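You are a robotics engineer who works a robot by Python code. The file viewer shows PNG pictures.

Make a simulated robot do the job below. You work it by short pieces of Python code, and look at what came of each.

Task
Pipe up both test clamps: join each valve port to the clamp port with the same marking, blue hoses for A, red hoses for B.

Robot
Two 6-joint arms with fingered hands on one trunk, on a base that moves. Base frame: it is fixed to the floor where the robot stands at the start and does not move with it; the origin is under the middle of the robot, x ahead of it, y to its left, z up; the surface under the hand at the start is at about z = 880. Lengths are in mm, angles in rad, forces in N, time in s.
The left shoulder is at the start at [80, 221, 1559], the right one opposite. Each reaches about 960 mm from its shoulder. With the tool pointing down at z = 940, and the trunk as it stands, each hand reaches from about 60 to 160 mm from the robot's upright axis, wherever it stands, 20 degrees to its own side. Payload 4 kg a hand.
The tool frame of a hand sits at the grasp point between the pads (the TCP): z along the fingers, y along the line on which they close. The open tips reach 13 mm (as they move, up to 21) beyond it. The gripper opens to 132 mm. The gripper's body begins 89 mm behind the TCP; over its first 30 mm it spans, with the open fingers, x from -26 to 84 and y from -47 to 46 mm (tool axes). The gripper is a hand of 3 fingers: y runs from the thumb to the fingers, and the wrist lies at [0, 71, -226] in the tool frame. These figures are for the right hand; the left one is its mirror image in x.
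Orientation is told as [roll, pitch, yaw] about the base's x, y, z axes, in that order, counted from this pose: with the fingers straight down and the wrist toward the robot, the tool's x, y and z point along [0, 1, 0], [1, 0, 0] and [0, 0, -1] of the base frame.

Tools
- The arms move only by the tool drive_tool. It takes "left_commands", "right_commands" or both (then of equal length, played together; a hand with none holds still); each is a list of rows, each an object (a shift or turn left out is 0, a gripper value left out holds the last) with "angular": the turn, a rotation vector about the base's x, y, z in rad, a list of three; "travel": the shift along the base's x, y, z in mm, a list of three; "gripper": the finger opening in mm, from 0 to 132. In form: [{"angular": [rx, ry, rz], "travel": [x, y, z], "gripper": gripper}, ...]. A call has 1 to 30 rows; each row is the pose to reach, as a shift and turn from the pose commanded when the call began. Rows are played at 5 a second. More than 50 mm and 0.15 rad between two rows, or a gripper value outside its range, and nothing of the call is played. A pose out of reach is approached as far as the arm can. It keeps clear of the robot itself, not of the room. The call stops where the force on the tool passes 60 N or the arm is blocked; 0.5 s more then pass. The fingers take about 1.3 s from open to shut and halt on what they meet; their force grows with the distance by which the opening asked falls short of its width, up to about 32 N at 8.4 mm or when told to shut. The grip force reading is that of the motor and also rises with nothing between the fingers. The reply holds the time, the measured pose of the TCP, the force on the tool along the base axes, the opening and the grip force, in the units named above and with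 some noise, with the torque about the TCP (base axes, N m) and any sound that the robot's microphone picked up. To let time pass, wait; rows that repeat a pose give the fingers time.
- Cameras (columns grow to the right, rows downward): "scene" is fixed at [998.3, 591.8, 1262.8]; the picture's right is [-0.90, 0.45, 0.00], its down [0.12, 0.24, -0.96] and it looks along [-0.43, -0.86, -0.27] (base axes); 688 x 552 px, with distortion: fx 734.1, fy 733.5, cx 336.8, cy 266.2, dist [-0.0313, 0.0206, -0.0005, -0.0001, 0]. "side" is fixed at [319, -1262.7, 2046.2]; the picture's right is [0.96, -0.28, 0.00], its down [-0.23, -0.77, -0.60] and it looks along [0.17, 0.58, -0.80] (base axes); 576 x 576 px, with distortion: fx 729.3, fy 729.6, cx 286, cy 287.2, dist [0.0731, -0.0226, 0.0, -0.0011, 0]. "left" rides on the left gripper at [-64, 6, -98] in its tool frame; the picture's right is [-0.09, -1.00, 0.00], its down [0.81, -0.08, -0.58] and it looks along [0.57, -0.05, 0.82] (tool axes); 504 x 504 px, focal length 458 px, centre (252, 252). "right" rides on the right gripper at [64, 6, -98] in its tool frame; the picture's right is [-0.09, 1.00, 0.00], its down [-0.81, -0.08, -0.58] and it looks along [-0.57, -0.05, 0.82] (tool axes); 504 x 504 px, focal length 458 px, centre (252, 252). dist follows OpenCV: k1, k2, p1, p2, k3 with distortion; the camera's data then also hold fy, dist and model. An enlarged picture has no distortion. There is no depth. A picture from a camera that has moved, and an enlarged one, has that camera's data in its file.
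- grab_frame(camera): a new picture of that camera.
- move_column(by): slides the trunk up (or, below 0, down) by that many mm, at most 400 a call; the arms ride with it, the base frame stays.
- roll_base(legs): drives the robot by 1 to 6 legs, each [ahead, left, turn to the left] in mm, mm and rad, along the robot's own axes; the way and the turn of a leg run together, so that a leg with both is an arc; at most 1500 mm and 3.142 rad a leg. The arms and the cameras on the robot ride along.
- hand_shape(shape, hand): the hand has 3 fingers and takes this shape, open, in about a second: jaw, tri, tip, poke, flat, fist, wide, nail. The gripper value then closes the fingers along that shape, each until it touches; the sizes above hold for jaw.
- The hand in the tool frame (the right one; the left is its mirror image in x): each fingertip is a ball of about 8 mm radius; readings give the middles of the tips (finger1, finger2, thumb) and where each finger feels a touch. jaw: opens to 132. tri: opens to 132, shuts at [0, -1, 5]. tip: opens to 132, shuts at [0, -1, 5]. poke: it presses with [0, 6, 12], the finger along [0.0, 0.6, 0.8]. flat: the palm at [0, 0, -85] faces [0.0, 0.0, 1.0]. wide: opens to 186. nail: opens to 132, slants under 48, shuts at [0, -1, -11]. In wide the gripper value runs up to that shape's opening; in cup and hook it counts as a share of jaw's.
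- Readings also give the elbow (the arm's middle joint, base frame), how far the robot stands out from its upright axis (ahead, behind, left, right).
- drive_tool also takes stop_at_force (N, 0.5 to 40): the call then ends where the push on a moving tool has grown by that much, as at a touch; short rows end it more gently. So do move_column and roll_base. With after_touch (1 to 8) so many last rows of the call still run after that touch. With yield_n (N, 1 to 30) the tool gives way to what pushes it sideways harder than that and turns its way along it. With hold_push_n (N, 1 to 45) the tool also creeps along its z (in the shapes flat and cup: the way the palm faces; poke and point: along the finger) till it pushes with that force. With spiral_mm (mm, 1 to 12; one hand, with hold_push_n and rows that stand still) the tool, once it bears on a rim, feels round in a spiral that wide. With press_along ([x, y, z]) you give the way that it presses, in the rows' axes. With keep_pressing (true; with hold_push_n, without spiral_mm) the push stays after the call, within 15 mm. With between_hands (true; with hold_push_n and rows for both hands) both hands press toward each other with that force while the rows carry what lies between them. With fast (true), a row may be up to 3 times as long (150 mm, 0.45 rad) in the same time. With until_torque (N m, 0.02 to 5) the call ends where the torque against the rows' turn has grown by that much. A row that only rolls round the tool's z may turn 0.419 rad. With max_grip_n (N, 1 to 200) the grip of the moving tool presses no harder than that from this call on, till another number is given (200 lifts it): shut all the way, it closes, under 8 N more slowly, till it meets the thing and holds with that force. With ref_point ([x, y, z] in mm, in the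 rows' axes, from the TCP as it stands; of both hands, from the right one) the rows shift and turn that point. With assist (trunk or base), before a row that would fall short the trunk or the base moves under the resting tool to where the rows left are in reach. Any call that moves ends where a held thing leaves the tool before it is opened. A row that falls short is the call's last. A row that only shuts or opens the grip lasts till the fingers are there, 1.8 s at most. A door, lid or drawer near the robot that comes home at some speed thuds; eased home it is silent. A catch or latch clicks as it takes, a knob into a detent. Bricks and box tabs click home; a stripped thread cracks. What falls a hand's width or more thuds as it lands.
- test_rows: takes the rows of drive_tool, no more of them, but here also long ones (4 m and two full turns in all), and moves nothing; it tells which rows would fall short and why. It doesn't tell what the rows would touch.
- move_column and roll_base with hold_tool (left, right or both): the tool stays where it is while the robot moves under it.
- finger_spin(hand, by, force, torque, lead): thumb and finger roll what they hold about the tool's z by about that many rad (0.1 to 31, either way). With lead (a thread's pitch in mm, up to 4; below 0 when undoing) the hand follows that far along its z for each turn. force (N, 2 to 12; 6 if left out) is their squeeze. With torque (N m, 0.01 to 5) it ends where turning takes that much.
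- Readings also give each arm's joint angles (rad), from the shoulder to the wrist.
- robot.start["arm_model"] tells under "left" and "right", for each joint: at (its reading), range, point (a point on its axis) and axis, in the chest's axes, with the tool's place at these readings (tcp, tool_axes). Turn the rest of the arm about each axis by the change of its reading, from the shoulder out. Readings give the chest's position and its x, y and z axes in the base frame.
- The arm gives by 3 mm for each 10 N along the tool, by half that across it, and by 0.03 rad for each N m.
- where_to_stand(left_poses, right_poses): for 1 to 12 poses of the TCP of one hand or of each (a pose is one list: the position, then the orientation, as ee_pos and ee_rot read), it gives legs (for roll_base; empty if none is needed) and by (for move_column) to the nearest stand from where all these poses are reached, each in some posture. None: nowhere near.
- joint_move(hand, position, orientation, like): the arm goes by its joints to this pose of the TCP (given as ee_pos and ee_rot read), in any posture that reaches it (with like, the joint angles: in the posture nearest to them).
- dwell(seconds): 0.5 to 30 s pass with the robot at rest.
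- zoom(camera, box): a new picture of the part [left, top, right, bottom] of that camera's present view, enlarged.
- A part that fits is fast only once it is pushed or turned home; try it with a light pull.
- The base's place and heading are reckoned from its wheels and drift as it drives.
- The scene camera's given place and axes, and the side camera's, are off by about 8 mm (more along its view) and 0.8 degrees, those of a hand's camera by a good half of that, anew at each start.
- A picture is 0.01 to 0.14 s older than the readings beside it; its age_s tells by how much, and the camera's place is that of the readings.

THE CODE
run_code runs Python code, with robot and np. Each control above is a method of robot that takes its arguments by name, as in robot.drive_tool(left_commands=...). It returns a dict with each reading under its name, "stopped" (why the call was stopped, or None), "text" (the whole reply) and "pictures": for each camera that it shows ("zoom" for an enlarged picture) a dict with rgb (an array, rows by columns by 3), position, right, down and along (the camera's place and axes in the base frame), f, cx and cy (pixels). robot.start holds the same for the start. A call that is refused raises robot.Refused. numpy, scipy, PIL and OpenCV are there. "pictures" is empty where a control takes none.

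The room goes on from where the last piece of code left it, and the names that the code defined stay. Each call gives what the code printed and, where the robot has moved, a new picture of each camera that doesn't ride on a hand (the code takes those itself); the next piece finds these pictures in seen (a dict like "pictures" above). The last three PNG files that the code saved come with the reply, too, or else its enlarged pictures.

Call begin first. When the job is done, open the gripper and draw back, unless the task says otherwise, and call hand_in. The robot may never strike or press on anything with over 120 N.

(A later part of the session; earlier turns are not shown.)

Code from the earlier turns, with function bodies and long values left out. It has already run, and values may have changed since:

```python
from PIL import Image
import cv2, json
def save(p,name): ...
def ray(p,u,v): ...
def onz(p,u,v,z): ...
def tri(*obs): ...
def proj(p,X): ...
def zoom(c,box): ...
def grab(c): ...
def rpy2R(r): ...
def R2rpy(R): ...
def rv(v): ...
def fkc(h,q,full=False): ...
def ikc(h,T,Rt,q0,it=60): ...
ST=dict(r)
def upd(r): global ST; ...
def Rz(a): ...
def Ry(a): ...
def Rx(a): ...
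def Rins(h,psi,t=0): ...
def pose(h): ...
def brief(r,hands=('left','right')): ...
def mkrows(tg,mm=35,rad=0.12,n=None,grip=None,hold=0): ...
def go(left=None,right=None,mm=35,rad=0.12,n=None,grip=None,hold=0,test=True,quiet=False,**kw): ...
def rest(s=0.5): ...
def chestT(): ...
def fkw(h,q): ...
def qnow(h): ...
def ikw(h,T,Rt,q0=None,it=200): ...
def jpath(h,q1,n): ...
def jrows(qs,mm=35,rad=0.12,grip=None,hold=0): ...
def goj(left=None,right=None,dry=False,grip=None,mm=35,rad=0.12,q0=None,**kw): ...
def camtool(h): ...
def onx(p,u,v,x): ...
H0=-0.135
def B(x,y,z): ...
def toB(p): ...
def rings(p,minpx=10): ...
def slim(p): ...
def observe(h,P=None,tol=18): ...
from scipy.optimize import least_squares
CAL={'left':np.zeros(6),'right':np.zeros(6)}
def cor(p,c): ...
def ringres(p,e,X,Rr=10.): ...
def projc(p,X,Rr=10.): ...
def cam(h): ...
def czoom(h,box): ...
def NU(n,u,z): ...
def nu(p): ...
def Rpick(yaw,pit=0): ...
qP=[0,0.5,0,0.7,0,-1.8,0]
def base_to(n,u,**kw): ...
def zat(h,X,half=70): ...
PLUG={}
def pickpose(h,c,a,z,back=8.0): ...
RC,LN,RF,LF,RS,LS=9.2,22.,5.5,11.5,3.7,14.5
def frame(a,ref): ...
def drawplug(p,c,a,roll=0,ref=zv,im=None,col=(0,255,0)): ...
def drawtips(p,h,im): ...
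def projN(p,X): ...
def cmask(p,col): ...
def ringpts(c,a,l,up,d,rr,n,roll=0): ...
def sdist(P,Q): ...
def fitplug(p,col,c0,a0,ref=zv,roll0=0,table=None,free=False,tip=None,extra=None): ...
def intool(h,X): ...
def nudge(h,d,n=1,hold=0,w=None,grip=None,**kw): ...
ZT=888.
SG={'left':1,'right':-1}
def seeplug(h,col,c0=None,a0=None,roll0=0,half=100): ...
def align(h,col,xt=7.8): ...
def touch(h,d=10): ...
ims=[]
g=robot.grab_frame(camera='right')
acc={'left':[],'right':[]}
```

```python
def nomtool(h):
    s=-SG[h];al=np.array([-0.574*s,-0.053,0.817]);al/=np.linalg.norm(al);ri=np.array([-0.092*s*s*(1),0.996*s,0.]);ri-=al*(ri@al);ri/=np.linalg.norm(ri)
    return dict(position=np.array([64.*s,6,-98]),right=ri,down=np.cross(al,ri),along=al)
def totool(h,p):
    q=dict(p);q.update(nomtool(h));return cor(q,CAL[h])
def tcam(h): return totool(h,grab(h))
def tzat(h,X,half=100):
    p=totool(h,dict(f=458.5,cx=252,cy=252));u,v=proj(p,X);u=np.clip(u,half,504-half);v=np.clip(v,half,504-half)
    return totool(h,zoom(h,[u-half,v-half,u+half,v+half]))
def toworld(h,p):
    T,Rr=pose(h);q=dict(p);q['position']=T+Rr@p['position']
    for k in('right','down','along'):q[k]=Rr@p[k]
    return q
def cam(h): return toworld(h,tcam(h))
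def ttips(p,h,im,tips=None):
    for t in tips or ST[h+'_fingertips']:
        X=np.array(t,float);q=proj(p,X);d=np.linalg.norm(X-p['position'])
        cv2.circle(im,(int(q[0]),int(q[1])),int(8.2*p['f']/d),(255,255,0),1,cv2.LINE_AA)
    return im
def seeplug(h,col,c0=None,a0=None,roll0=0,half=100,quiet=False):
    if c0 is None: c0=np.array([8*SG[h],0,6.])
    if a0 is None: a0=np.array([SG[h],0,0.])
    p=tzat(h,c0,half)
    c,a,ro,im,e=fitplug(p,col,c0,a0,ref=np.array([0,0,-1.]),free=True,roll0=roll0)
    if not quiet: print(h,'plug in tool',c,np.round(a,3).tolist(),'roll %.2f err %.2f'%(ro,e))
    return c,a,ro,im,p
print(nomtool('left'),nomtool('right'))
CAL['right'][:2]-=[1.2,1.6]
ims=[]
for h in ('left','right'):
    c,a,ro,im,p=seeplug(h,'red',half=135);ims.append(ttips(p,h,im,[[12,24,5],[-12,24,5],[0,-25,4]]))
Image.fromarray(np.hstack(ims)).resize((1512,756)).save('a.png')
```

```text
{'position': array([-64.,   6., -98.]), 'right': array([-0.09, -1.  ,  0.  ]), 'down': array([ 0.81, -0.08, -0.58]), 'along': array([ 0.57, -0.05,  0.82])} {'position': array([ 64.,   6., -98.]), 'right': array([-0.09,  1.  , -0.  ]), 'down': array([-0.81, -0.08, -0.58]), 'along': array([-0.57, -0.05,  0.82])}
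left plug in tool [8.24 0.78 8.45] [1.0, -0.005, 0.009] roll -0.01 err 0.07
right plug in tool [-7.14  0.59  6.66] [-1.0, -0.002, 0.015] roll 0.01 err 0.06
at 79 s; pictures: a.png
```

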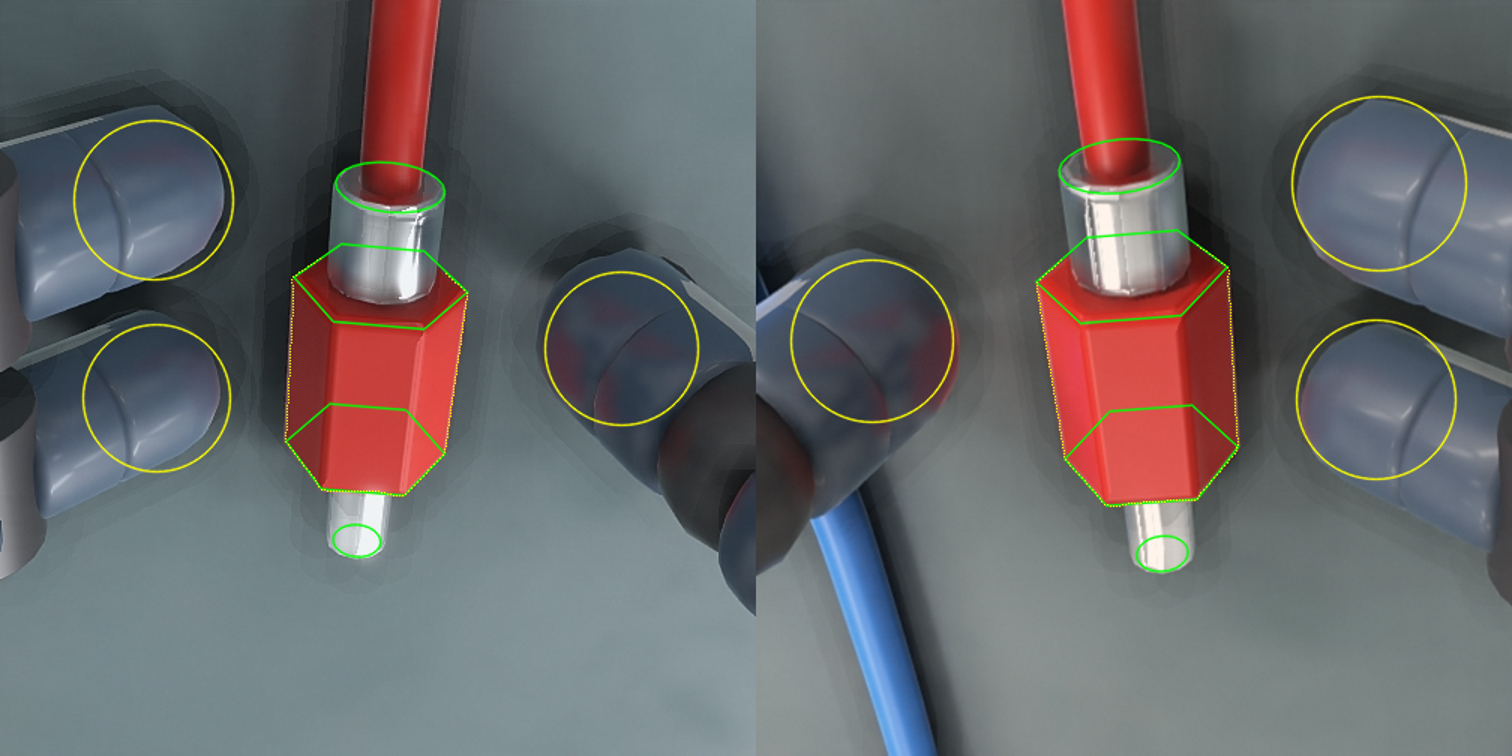

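```python
CAL['left'][:2]+=[0.8,1.3]
def align(h,col,xt=7.8,tol=0.6):
    c,a,ro,im,p=seeplug(h,col);T,Rr=pose(h)
    d=Rr@np.array([c[0]-xt*SG[h],c[1]-0.0,0]);d[2]=0
    if np.linalg.norm(d)>tol: nudge(h,d,n=2,hold=1)
    return np.linalg.norm(d)
align('left','red')
def grip(g,hands=('left','right'),n=2,**kw):
    return upd(robot.drive_tool(**{h+'_commands':[{'gripper':g}]*n for h in hands},**kw))
rows=[]
for g in (22,15,0):
    r=grip(g,n=3);brief(r);print(r['left_fingertips'],r['right_fingertips'])
    ims=[]
    for h in ('left','right'):
        c,a,ro,im,p=seeplug(h,'red',half=110);ims.append(im)
    rows.append(np.vstack(ims))
Image.fromarray(np.hstack(rows)).save('a.png')
save(zoom('scene',[205,380,325,476]),'b.png')
```

```text
left plug in tool [ 9.21 -0.12  7.63] [1.0, -0.005, 0.009] roll -0.01 err 0.06
t=82 stopped=None
 left pos [754.0, -34.6, 894.5] rot [-0.001, 0.004, -0.136] F [-0.02, -0.02, 2.7] gap 18.0 gf 1.4
 right pos [679.0, -592.8, 895.5] rot [-0.001, 0.008, -0.141] F [0.0, 0.16, 0.16] gap 22.0 gf 0.0
  ! left_touch: [-, [10.5, 8.4, 7.4], -]
[[-12.3, 16.3, 4.5], [11.8, 16.2, 4.9], [0.2, -15.6, 3.1]] [[12.3, 19.0, 5.6], [-11.4, 19.3, 6.1], [0.6, -20.2, 4.3]]
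left plug in tool [9.13 0.11 8.42] [0.998, -0.056, -0.008] roll -0.02 err 0.17
right plug in tool [-7.46 -0.27  7.07] [-0.998, -0.055, 0.005] roll -0.00 err 0.07
t=83 stopped=None
 left pos [753.9, -34.6, 895.0] rot [-0.003, 0.004, -0.134] F [0.08, -0.16, 0.58] gap 14.5 gf 2.1
 right pos [678.9, -593.1, 896.2] rot [-0.001, 0.008, -0.141] F [0.2, 0.24, 0.5] gap 15.3 gf 1.5
  ! left_touch: [-, [10.7, 9.5, 7.4], [0.6, -7.7, 8.8]]
  ! right_touch: [-, [-10.7, 7.9, 8.2], [-1.3, -7.8, 7.6]]
[[-11.8, 14.4, 5.2], [11.7, 15.3, 5.2], [0.3, -14.7, 4.2]] [[12.6, 14.0, 3.7], [-11.8, 14.0, 5.3], [0.5, -15.4, 2.5]]
left plug in tool [10.75 -0.29 10.69] [0.992, -0.115, -0.049] roll -0.01 err 0.24
right plug in tool [-9.54 -0.87 10.3 ] [-0.984, -0.166, -0.06] roll -0.31 err 0.30
t=84 stopped=None
 left pos [753.9, -34.5, 894.7] rot [-0.001, 0.004, -0.136] F [0.15, 0.33, 0.9] gap 15.2 gf 8.3
 right pos [678.9, -593.1, 896.3] rot [-0.001, 0.008, -0.141] F [-0.05, 0.12, 2.16] gap 12.3 gf 5.4
  ! left_touch: [[-11.7, 6.7, 5.6], [11.4, 9.5, 7.1], [-0.3, -7.6, 6.2]]
  ! right_touch: [[12.2, 6.4, 7.6], [-11.7, 7.8, 8.4], [-1.4, -8.2, 6.9]]
[[-12.3, 12.5, 3.6], [11.1, 14.0, 5.7], [0.1, -14.9, 3.0]] [[12.4, 12.5, 5.2], [-11.8, 14.0, 5.3], [-0.2, -14.2, 3.6]]
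left plug in tool [14.6  -0.31 15.15] [0.975, -0.171, -0.144] roll -0.10 err 0.25
right plug in tool [-9.42 -0.76 10.09] [-0.977, -0.211, -0.005] roll -0.49 err 0.31
at 84 s; pictures: scene, side, a.png, b.png
```

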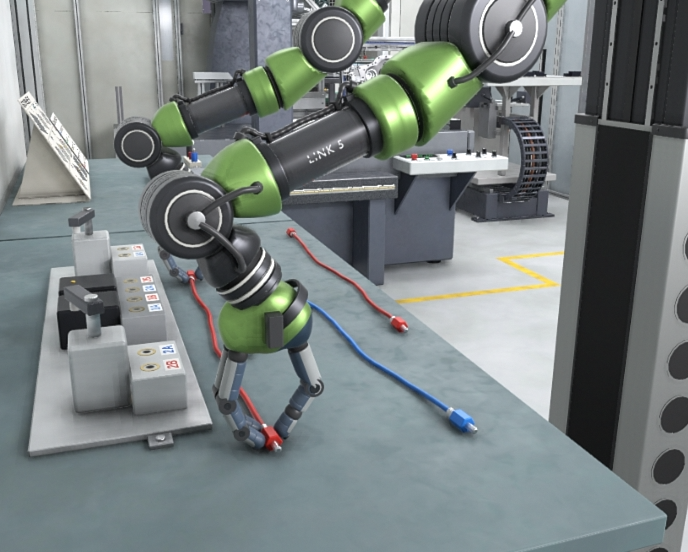

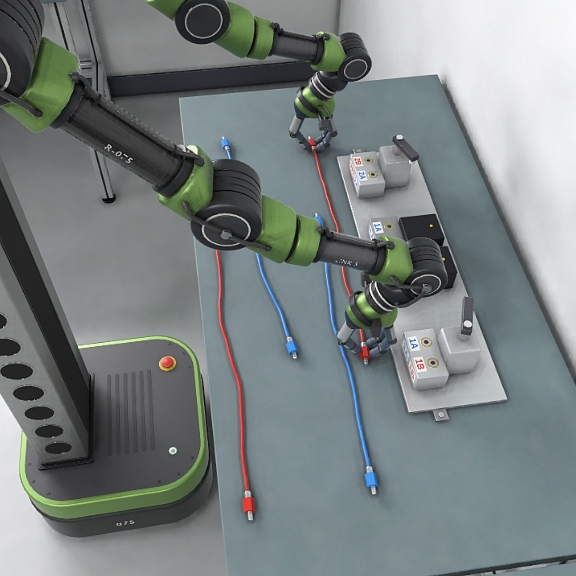

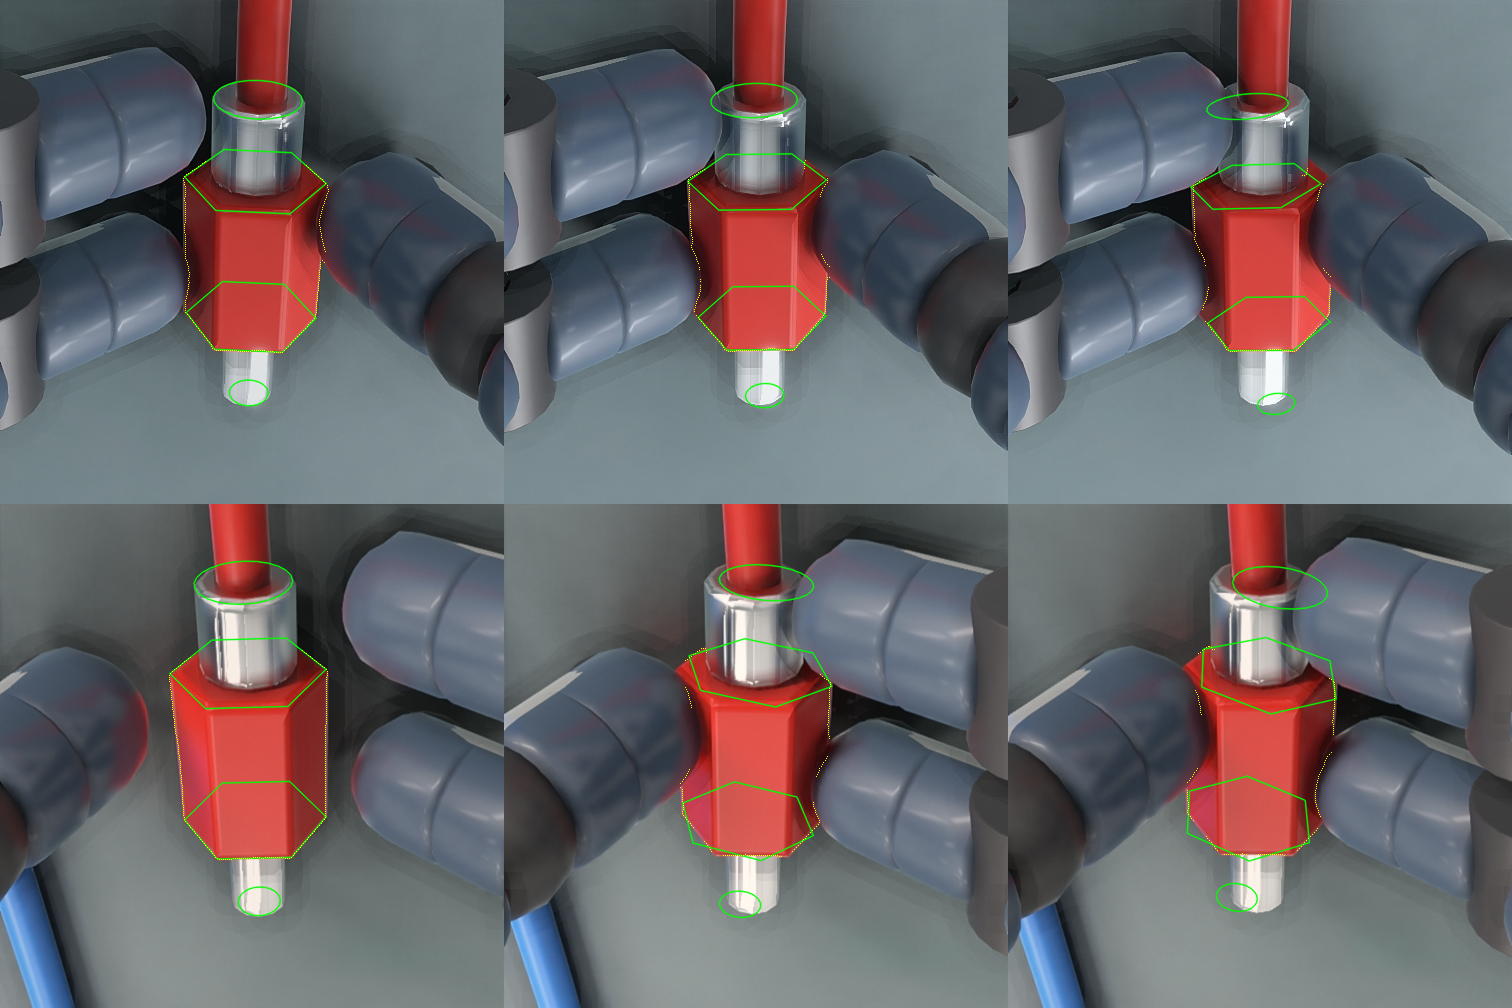

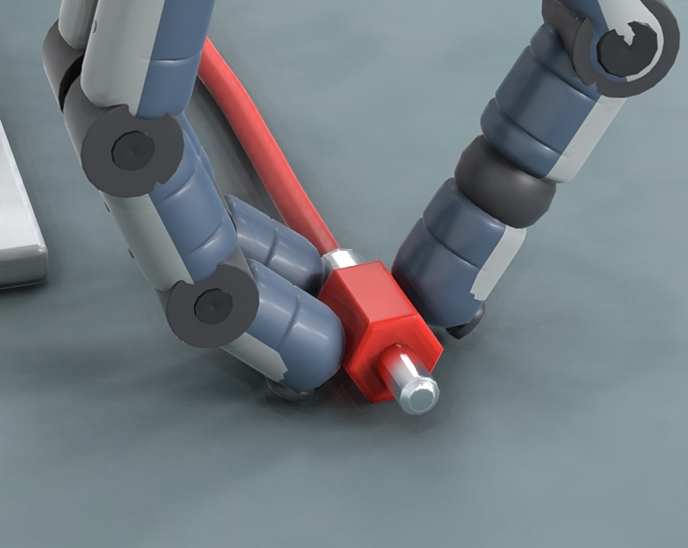

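```python
from scipy.ndimage import map_coordinates
RS,LF,LS=3.5,10.8,14.3
def plugedges(p,c,a,ro,ref):
    a,l,up=frame(a,ref);o=p['position'];E=[]
    Bk=ringpts(c,a,l,up,-LN/2,RC,6,ro);Fr=ringpts(c,a,l,up,LN/2,RC,6,ro)
    vis=[np.dot((Bk[i]+Bk[(i+1)%6])/2-(c-a*LN/2),o-Bk[i])>0 for i in range(6)]
    def seg(A,Bb,n,kind,t0=0.12,t1=0.88):
        for t in np.linspace(t0,t1,n): E.append((A+(Bb-A)*t,Bb-A,kind))
    for i in range(6):
        j=(i+1)%6
        if vis[i]: seg(Fr[i],Fr[j],8,'front',0.08,0.92)
        if vis[i]!=vis[i-1]: seg(Bk[i],Fr[i],22,'side',0.03,0.97)
        if not vis[i]: seg(Bk[i],Bk[j],8,'back',0.08,0.92)
        if vis[i]: seg(Bk[i],Bk[j],8,'backtop')
    w=o-c;w=w-a*(w@a);dist=np.linalg.norm(w);w/=dist;s=np.cross(a,w)
    for rr,d0,d1,kind in [(RS,LN/2,LN/2+LS-1.5,'stem'),(RF,-LN/2-LF+1.5,-LN/2,'ferr')]:
        k=rr/dist
        for sg in(-1,1):
            off=rr*(k*w+sg*np.sqrt(1-k*k)*s);seg(c+a*d0+off,c+a*d1+off,12,kind,0.05,0.98)
    return E,Bk,Fr
def edgefit(p,col,c0,a0,ro0,ref=np.array([0,0,-1.]),tips=None,prior=(2.,0.08,0.05,0.3),rngs=(1.5,1.0,0.6,0.4,0.4)):
    im=cv2.GaussianBlur(p['rgb'],(0,0),1.0).astype(float)
    sc=p['f']/np.linalg.norm(c0-p['position']);a0,l0,u0=frame(a0,ref)
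    chroma=(im[...,0]-np.maximum(im[...,1],im[...,2]) if col=='red' else im[...,2]-im[...,0])
    def unpack(x): return c0+x[:3],frame(a0+x[3]*l0+x[4]*u0,ref)[0],ro0+x[5]
    x=np.zeros(6)
    for rg in rngs:
        c,a,ro=unpack(x);E,Bk,Fr=plugedges(p,c,a,ro,ref);_,l,up=frame(a,ref)
        X=np.array([e[0] for e in E]);D=np.array([e[1] for e in E]);kinds=np.array([e[2] for e in E])
        q=projN(p,X);tq=projN(p,X+D*0.01)-q;tq/=np.linalg.norm(tq,axis=1)[:,None];nq=np.c_[-tq[:,1],tq[:,0]]
        ok=np.ones(len(E),bool)
        hull=projN(p,np.r_[Bk,Fr]);Fh=projN(p,np.r_[ringpts(c,a,l,up,-LN/2,RF,12),ringpts(c,a,l,up,-LN/2-LF,RF,12)])
        ok&=~((kinds=='stem')&(sdist(hull,q)<0.8*sc))
        ok&=~(np.isin(kinds,['back','side'])&(sdist(Fh,q)<0.8*sc));ok&=kinds!='backtop'
        for t in (tips or []):
            t=np.array(t,float);ok&=np.linalg.norm(q-projN(p,[t])[0],axis=1)>9.6*p['f']/np.linalg.norm(t-p['position'])
        ts=np.arange(-rg*sc,rg*sc+0.1,0.5);tg=[];W=[];idx=[]
        for i in np.where(ok)[0]:
            pr=0
            for k in (-1.5,0,1.5):
                S_=q[i]+np.outer(ts,nq[i])+k*tq[i]
                pr=pr+np.array([map_coordinates(im[...,ch],[S_[:,1],S_[:,0]],order=1,mode='nearest') for ch in range(3)])/3
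            if kinds[i] in('stem','ferr'): g=np.linalg.norm(np.gradient(pr,axis=1),axis=0)
            else: g=np.abs(np.gradient(pr[0]-np.maximum(pr[1],pr[2]) if col=='red' else pr[2]-pr[0]))
            g=g*np.exp(-0.5*(ts/(rg*sc))**2);k=g.argmax()
            if g[k]>1.5 and 0<k<len(ts)-1: idx.append(i);tg.append(q[i]+ts[k]*nq[i]);W.append(1 if kinds[i] not in('stem','ferr') else 0.7)
        idx=np.array(idx);tg=np.array(tg);W=np.array(W)
        Mo=np.array([a,l,up]);loc=(X[idx]-c)@Mo.T;isn=~np.isin(kinds[idx],['stem','ferr'])
        def f(y):
            c2,a2,ro2=unpack(y);_,l2,up2=frame(a2,ref);L=loc.copy();dr=ro2-ro
            cs,sn=np.cos(dr),np.sin(dr);L[isn,1]=cs*loc[isn,1]+sn*loc[isn,2];L[isn,2]=-sn*loc[isn,1]+cs*loc[isn,2]
            r=((projN(p,c2+L@np.array([a2,l2,up2]))-tg)*nq[idx]).sum(1)/sc/0.2*W
            return np.r_[r,y[:3]/prior[0],y[3]/prior[1],y[4]/prior[2],y[5]/prior[3]]
        s=least_squares(f,x,loss='soft_l1',f_scale=0.6,x_scale=[1,1,1,.05,.05,.1]);x=s.x
    c,a,ro=unpack(x);out=drawplug(p,c,a,ro,ref)
    for t in tg.astype(int): cv2.circle(out,tuple(int(v) for v in t),1,(255,255,0),-1)
    return c,a,ro,out,float(np.sqrt(np.mean(s.fun[:-6]**2))*0.2)
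HELD={}
def inhand(h,col,init=None,half=100,quiet=False):
    c0,a0,ro0=init or HELD.get(h) or (np.array([8.*SG[h],-0.3,7]),np.array([SG[h],-0.08,0]),0)
    p=tzat(h,c0,half)
    c,a,ro,im,e=edgefit(p,col,c0,a0,ro0,tips=ST[h+'_fingertips']);HELD[h]=(c,a,ro)
    if not quiet: print(h,'held',c,np.round(a,3).tolist(),'roll %.2f err %.2f'%(ro,e),'tip',c+a*(LN/2+LS))
    return im
r=grip(0,n=6);brief(r)
Image.fromarray(np.hstack([inhand(h,'red') for h in ('left','right')])).save('a.png')
```

```text
t=86 stopped=None
 left pos [753.9, -34.5, 894.7] rot [-0.001, 0.004, -0.136] F [0.4, -0.33, 0.61] gap 15.2 gf 8.3
 right pos [679.0, -593.1, 896.4] rot [-0.001, 0.008, -0.141] F [0.3, -0.22, 2.45] gap 11.6 gf 4.6
  ! left_touch: [[-11.8, 6.5, 5.8], [11.0, 9.4, 6.6], [0.0, -8.3, 5.6]]
  ! right_touch: [[11.7, 6.3, 6.8], [-10.9, 8.1, 8.6], [-0.8, -7.8, 6.8]]
left held [ 8.31 -0.19  7.29] [0.997, -0.078, 0.019] roll -0.00 err 0.07 tip [33.53 -2.18  7.76]
right held [-7.41 -0.61  7.77] [-0.995, -0.099, 0.015] roll -0.00 err 0.06 tip [-32.58  -3.12   8.14]
at 86 s; pictures: scene, side, a.png
```

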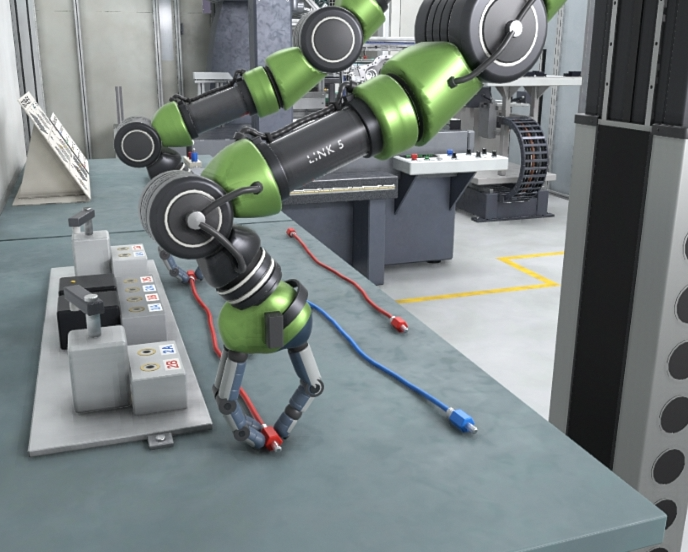

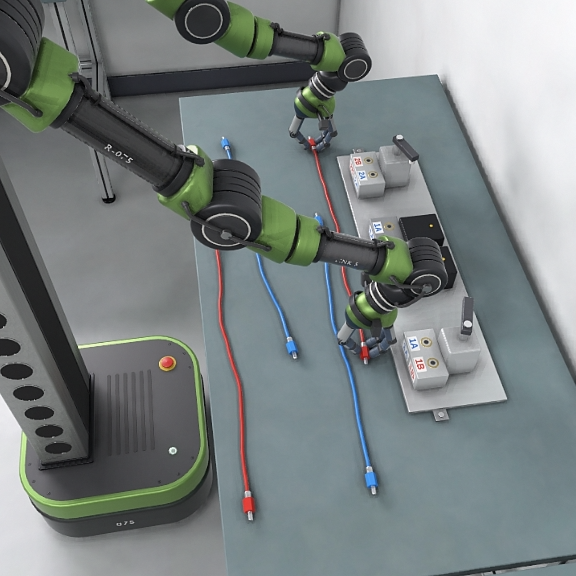

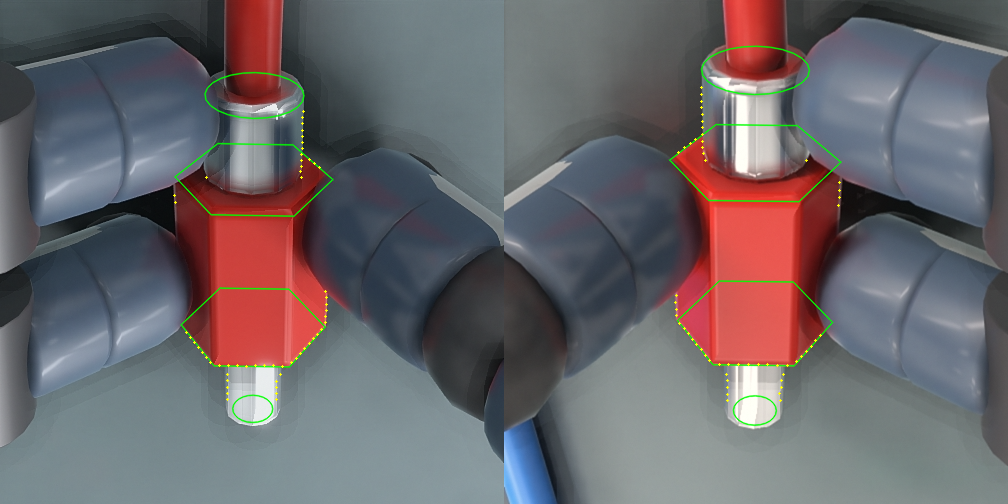

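```python
def nudge2(dl,dr,n=1,hold=0,**kw):
    mk=lambda d:[{'travel':(np.array(d,float)*min(1,(i+1)/n)).tolist()} for i in range(n+hold)]
    return upd(robot.drive_tool(left_commands=mk(dl),right_commands=mk(dr),**kw))
r=nudge2(NU(0,-4,9),NU(0,4,9),n=4);brief(r)
r=upd(robot.move_column(by=28));brief(r)
r=grip(0,n=4);brief(r);print(r['left_fingertips'],r['right_fingertips'])
Image.fromarray(np.hstack([inhand(h,'red') for h in ('left','right')])).save('a.png')
```

```text
t=87 stopped=stopped in row 4 (left hand): the held thing left the tool; the commanded pose is now the measured one
 left pos [751.8, -38.3, 905.3] rot [-0.001, 0.003, -0.136] F [-0.1, -0.2, -0.1] gap 3.0 gf 5.0
 right pos [678.6, -588.7, 904.9] rot [-0.001, 0.008, -0.141] F [-0.8, 0.6, 1.9] gap 5.8 gf 4.9
  ! left_touch: [[-9.5, 5.7, 14.9], -, -]
  ! right_touch: [-, [-11.4, 4.3, 8.9], [0.1, -4.8, 8.9]]
  ! stopped in row 4 (left hand): the held thing left the tool; the commanded pose is now the measured one
t=88 stopped=the held thing left the tool; the commanded pose is now the measured one
 left pos [751.4, -38.0, 916.1] rot [-0.002, 0.004, -0.133] F [-1.0, 0.6, 0.3] gap 0.4 gf 9.8
 right pos [678.2, -589.5, 917.5] rot [-0.001, 0.009, -0.141] F [-0.9, 1.3, 0.8] gap 0.0 gf 25.0
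  ! stopped: the held thing left the tool; the commanded pose is now the measured one
t=90 stopped=None
 left pos [751.8, -38.0, 916.5] rot [-0.002, 0.002, -0.133] F [-0.18, 0.05, 0.22] gap 0.4 gf 22.0
 right pos [678.2, -590.0, 917.8] rot [-0.001, 0.008, -0.141] F [0.08, 0.1, 0.06] gap 0.0 gf 32.1
[[-11.8, 3.2, 3.4], [12.3, 3.2, 3.0], [-0.3, -1.9, 0.4]] [[11.8, -0.8, 2.6], [-11.7, -0.7, 2.0], [0.8, 1.4, -1.3]]
left held [ 8.3  -0.29  7.28] [0.997, -0.08, 0.019] roll -0.00 err 0.00 tip [33.51 -2.31  7.75]
right held [-7.31 -1.57  7.7 ] [-0.994, -0.112, 0.014] roll 0.01 err 0.16 tip [-32.45  -4.41   8.07]
at 90 s; pictures: scene, side, a.png
```

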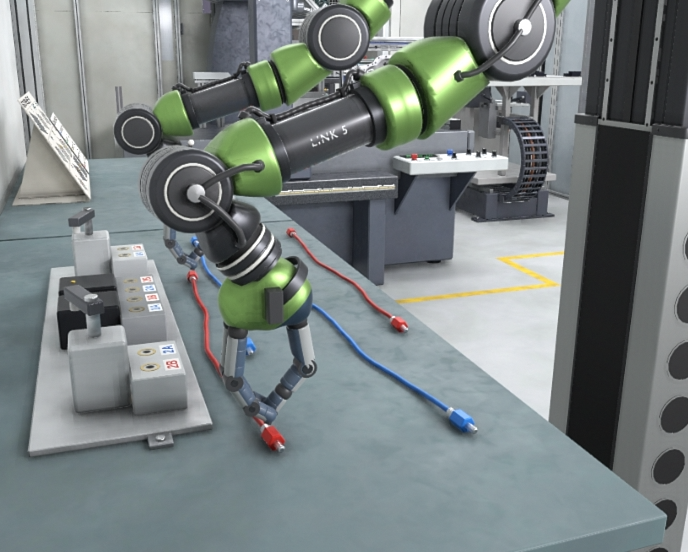

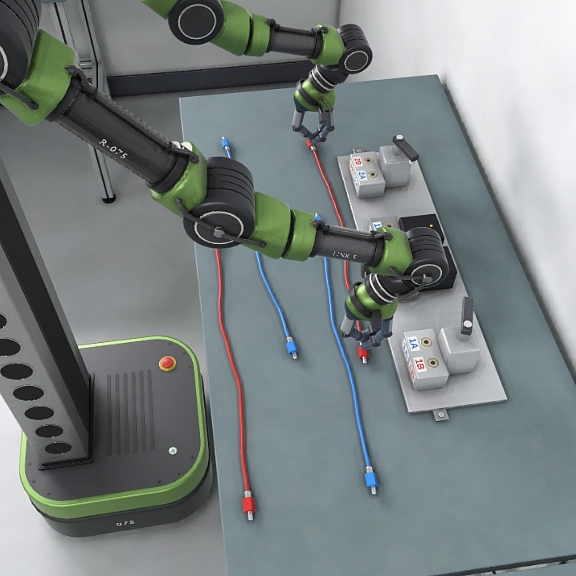

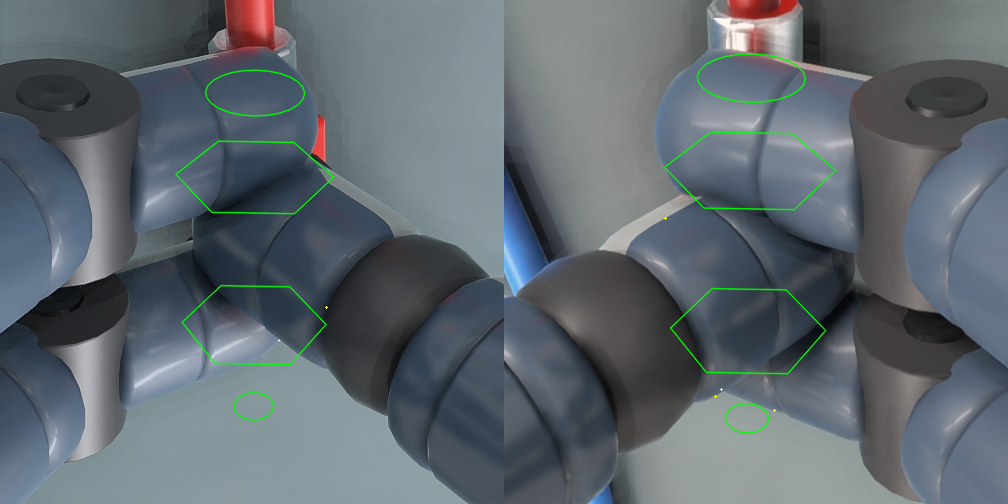

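```python
HELD.clear()
r=upd(robot.move_column(by=ST['trunk travel left (down, up)'][1]-3));brief(r)
tg=dict(left=(NU(735,65,975),Rpick(H0,-0.4)),right=(NU(725,-485,975),Rpick(H0,-0.4)))
for h in tg: print(ikw(h,*tg[h],qP)[:2])
goj(**tg,grip=30)
for h in ('left','right'): upd(robot.hand_shape(shape='nail',hand=h))
r=grip(30,n=4);brief(r);print(r['left_fingertips'],r['right_fingertips'])
tg=dict(left=(NU(745,60,930),Rpick(H0,-0.15)),right=(NU(745,-490,930),Rpick(H0,-0.15)))
for h in tg: print(ikw(h,*tg[h],qP)[:2])
goj(**tg);rest()
Image.fromarray(np.hstack([grab('left')['rgb'],grab('right')['rgb']])).save('c.png')
save(zoom('scene',[180,300,380,476]),'b.png')
```

```text
t=91 stopped=None
 left pos [753.0, -38.9, 932.2] rot [-0.002, 0.002, -0.133] F [-0.8, 0.6, 0.0] gap 0.4 gf 31.3
 right pos [677.8, -590.6, 932.1] rot [-0.001, 0.008, -0.141] F [-0.7, 0.0, -0.2] gap 0.0 gf 32.1
(array([ 0.13,  0.18,  0.  ,  1.47, -0.04, -1.95, -0.14]), np.float64(0.0005359785128027289))
(array([ 0.12,  0.15,  0.  ,  1.52, -0.04, -1.96, -0.12]), np.float64(0.0011887101732972753))
t=92 stopped=None
 left pos [735.7, -31.1, 975.6] rot [-0.001, -0.399, -0.135] F [-0.5, 0.0, -0.2] gap 28.6 gf 0.0
 right pos [654.9, -576.1, 975.4] rot [0.002, -0.397, -0.136] F [0.3, 0.1, -0.8] gap 29.6 gf 0.0
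t=98 stopped=None
 left pos [736.8, -30.9, 974.1] rot [0.001, -0.399, -0.135] F [0.08, 0.03, 0.04] gap 30.2 gf 0.0
 right pos [654.5, -576.5, 974.6] rot [0.002, -0.397, -0.136] F [-0.12, -0.08, 0.1] gap 29.3 gf 0.2
[[-12.8, 23.1, -10.8], [11.6, 23.8, -10.2], [-0.2, -24.3, -11.6]] [[12.3, 23.1, -10.4], [-12.0, 22.4, -9.5], [0.7, -24.0, -12.7]]
(array([ 0.1 ,  0.42,  0.  ,  1.  , -0.06, -1.96, -0.11]), np.float64(0.005128736545748001))
(array([ 0.11,  0.42,  0.  ,  1.  , -0.06, -1.96, -0.11]), np.float64(0.004755952603352321))
t=99 stopped=None
 left pos [744.5, -42.2, 931.1] rot [0.001, -0.147, -0.136] F [-0.2, -0.1, 0.9] gap 30.1 gf 0.1
 right pos [670.0, -587.8, 932.2] rot [-0.007, -0.145, -0.134] F [0.8, 0.1, -0.2] gap 29.4 gf 0.1
at 99 s; pictures: scene, side, c.png, b.png
```

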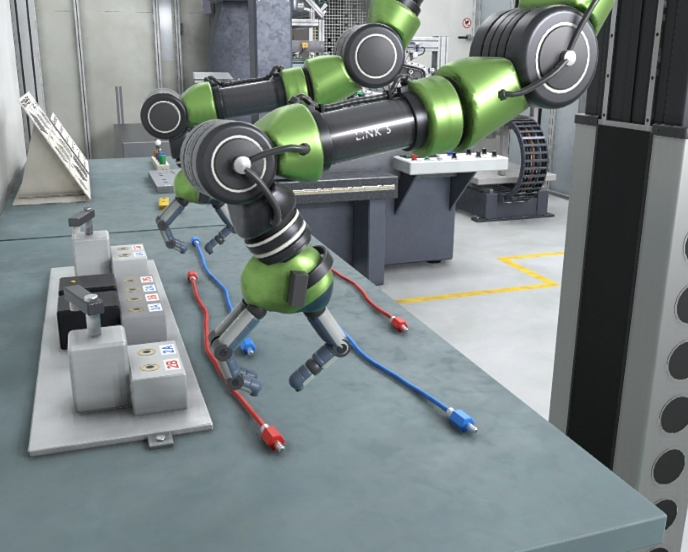

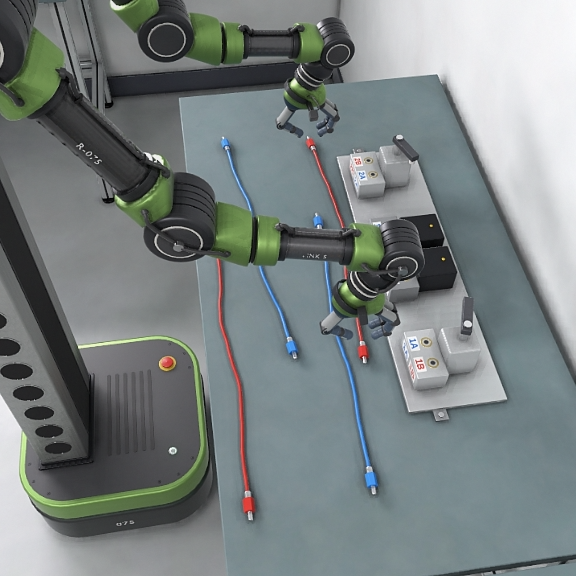

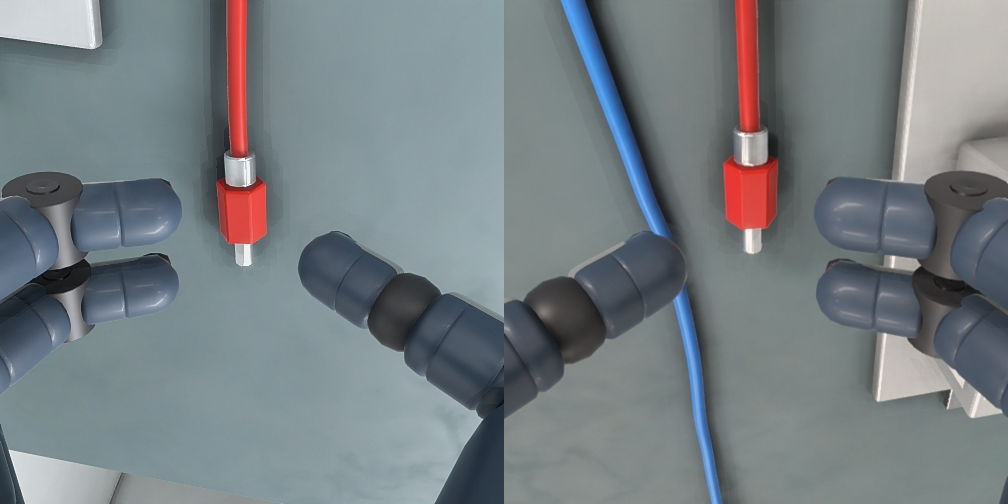

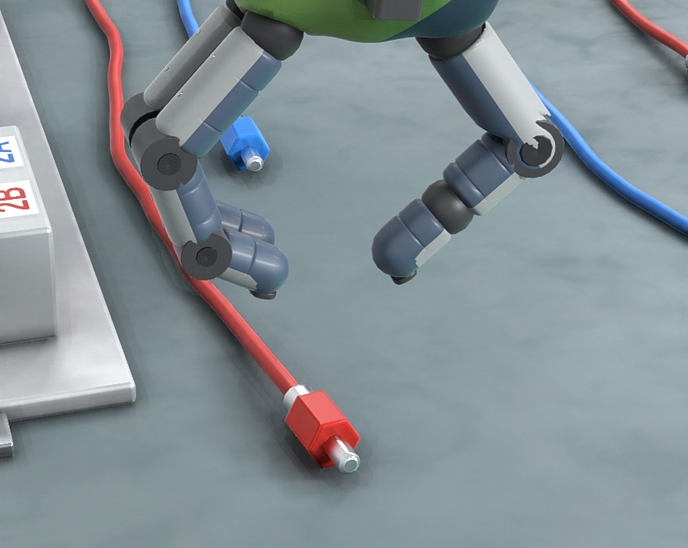

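```python
zc=zoom('scene',[180,300,380,476]);T,Rr=pose('left')
def onplane(p,u,v,X,nrm):
    o,d=ray(p,u,v);return o+d*((X-o)@nrm)/(d@nrm)
pt={k:Rr.T@(onplane(zc,u,v,T+Rr[:,0]*x,Rr[:,0])-T) for k,(u,v,x) in dict(tip=(263,267,12),nail=(265,298,12),dip=(207,256,22),pip=(168,163,23),ttip=(399,250,0),tnail=(400,283,0),tpip=(542,152,11)).items()}
off=np.array([12,23.4,-10.5])-pt['tip']
for k in pt: print(k,pt[k]+off)
def findplug(h,col,Xw,aw):
    T,Rr=pose(h);c0=Rr.T@(Xw-T);a0=Rr.T@aw
    p=tzat(h,c0,80);pw=toworld(h,p)
    c,a,ro,im,e=fitplug(pw,col,Xw,aw,table=ZT)
    print(h,'plug',nu(c),np.round(nu(a),3).tolist(),'err %.2f'%e);PLUG[h]=(c,a);return im
Image.fromarray(np.hstack([findplug(h,'red',*PLUG[h]) for h in ('left','right')])).save('a.png')
p=cam('right');print('plate edge',nu(onz(p,875-504,400,886)),nu(onz(p,907-504,0,886)),'blue',nu(onz(p,680-504,290,883)))
```

```text
tip [ 12.   23.4 -10.5]
nail [12.   21.54  0.04]
dip [ 22.    44.14 -18.46]
pip [ 23.    59.58 -48.97]
ttip [ -0.   -24.73 -11.24]
tnail [ -0.   -26.59   0.38]
tpip [ 11.   -65.15 -50.12]
left plug [748.3   75.59 887.63] [-0.133, 0.991, -0.004] err 0.09
right plug [ 749.93 -502.24  888.09] [-0.088, -0.996, -0.003] err 0.07
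plate edge [ 804.15 -639.16  886.  ] [ 802.09 -448.58  886.  ] blue [ 716.61 -545.85  883.  ]
at 99 s; pictures: a.png
```

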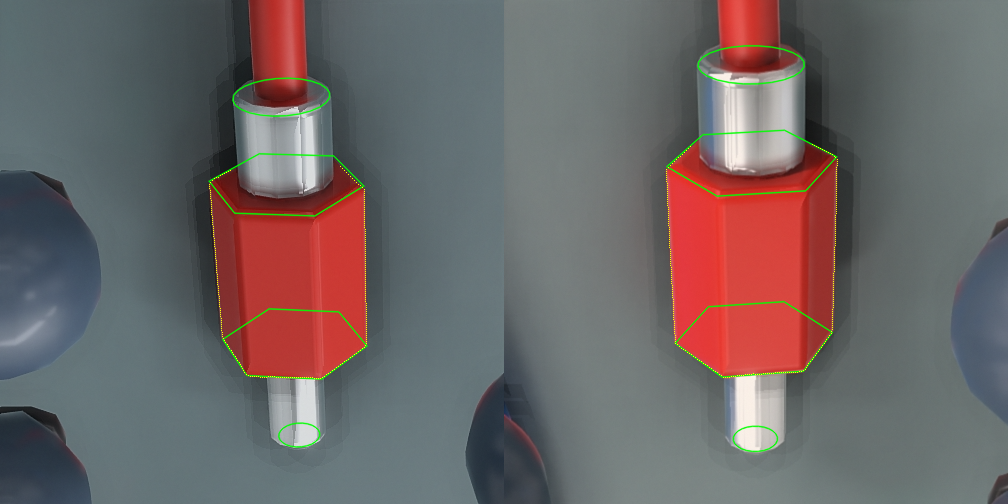

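```python
goj(left=pickpose('left',*PLUG['left'],922),right=(NU(725,-485,985),Rpick(H0,-0.45)),grip=28)
print(ST['chest position'],qnow('left'))
r=upd(robot.move_column(by=-34));brief(r)
def seeplug(h,col,c0=None,a0=None,roll0=0,half=100,quiet=False):
    T,Rr=pose(h)
    if c0 is None: c0=np.array([8*SG[h],0,T[2]-ZT])
    if a0 is None: a0=np.array([SG[h],0,0.])
    p=tzat(h,c0,half)
    c,a,ro,im,e=fitplug(p,col,c0,a0,ref=np.array([0,0,-1.]),free=True,roll0=roll0)
    c,a,ro,im,e=edgefit(p,col,c,a,ro,tips=ST[h+'_fingertips'],prior=(4,0.1,0.03,0.3),rngs=(1.0,0.5,0.4))
    if not quiet: print(h,'plug in tool',c,np.round(a,3).tolist(),'roll %.2f err %.2f'%(ro,e))
    return c,a,ro,im,p
align('left','red');c,a,ro,im,p=seeplug('left','red',half=135)
Image.fromarray(ttips(p,'left',im)).save('a.png');brief(ST)
save(zoom('scene',[205,380,325,476]),'b.png')
```

```text
t=101 stopped=None
 left pos [753.0, -36.3, 921.5] rot [0.001, 0.001, -0.003] F [0.5, 0.5, -0.3] gap 27.7 gf 0.1
 right pos [654.2, -577.6, 985.1] rot [0.005, -0.449, -0.136] F [0.0, 0.7, -0.8] gap 27.7 gf 0.0
[156.0, -238.1, 1584.8] [ 0.12  0.65  0.    0.56  0.01 -1.9   0.01]
t=102 stopped=None
 left pos [751.6, -35.0, 888.1] rot [0.001, 0.003, -0.003] F [0.2, -0.6, 0.2] gap 27.7 gf 0.0
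 right pos [652.1, -579.0, 950.7] rot [0.005, -0.449, -0.136] F [-0.3, -0.6, -0.8] gap 27.7 gf 0.0
left plug in tool [ 8.95  0.85 -0.14] [1.0, -0.001, 0.031] roll -0.01 err 0.07
left plug in tool [ 8.17 -0.33 -0.98] [0.999, -0.001, 0.038] roll -0.00 err 0.05
t=103 stopped=None
 left pos [753.5, -33.9, 887.2] rot [0.001, 0.003, -0.003] F [-0.5, -0.12, 0.25] gap 27.7 gf 0.2
 right pos [652.5, -579.1, 950.5] rot [0.005, -0.449, -0.136] F [0.03, 0.27, 0.08] gap 27.7 gf 0.1
at 103 s; pictures: scene, side, a.png, b.png
```

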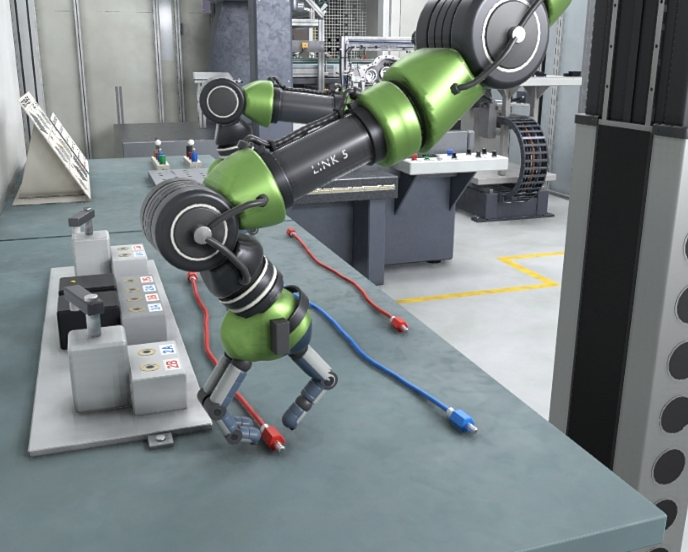

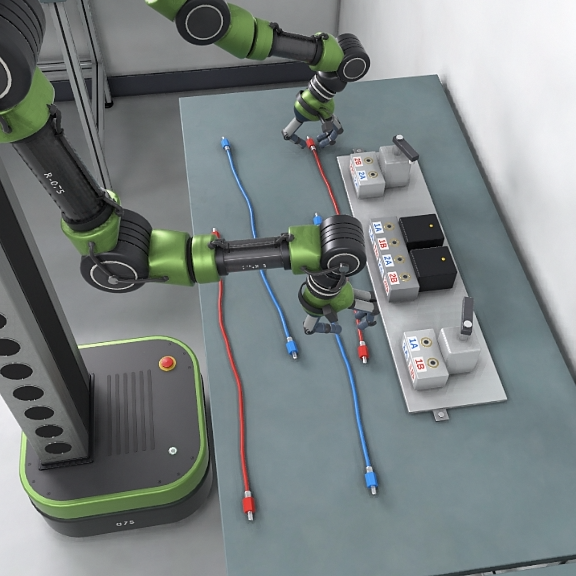

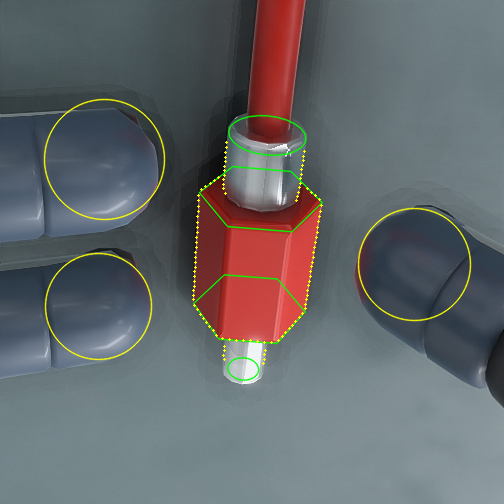

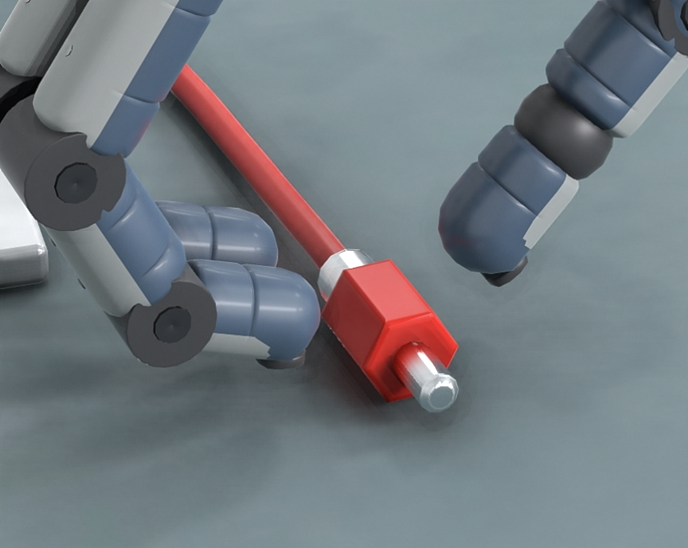

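```python
touch('left',10)
r=upd(robot.drive_tool(left_commands=[{}]*4,hold_push_n=3));brief(r,('left',))
c,a,ro,im,p=seeplug('left','red')
save(zoom('scene',[225,400,315,472]),'a.png')
r=upd(robot.drive_tool(left_commands=[{'gripper':0}]*4,hold_push_n=3,max_grip_n=5));brief(r,('left',));print(r['left_fingertips'])
Image.fromarray(inhand('left','red',(c,a+[0,-0.05,0],ro))).save('c.png')
save(zoom('scene',[225,400,315,472]),'b.png')
```

```text
left touch False [754.0, -34.2, 879.5] [0.0, 0.2, 0.7]
t=106 stopped=None
 left pos [754.4, -34.3, 879.6] rot [0.002, 0.006, -0.003] F [-0.33, 0.36, 2.93] gap 27.6 gf 0.0
  ! left_touch: [-, -, [-0.5, -22.7, -1.3]]
left plug in tool [  7.31  -1.31 -10.53] [0.999, -0.003, 0.034] roll -0.00 err 0.06
t=109 stopped=None
 left pos [754.6, -33.8, 877.1] rot [0.002, 0.006, -0.003] F [-0.36, 0.23, 2.26] gap 13.3 gf 4.8
  ! left_touch: [[-12.3, 6.5, -9.3], [11.1, 9.2, -9.8], [-0.1, -9.2, -6.9]]
[[-11.7, 12.5, -11.0], [12.5, 15.7, -11.0], [0.4, -15.6, -13.0]]
left held [  7.77  -0.28 -11.04] [0.998, -0.042, 0.036] roll -0.00 err 0.06 tip [ 33.04  -1.35 -10.14]
at 109 s; pictures: scene, side, a.png, c.png, b.png
```

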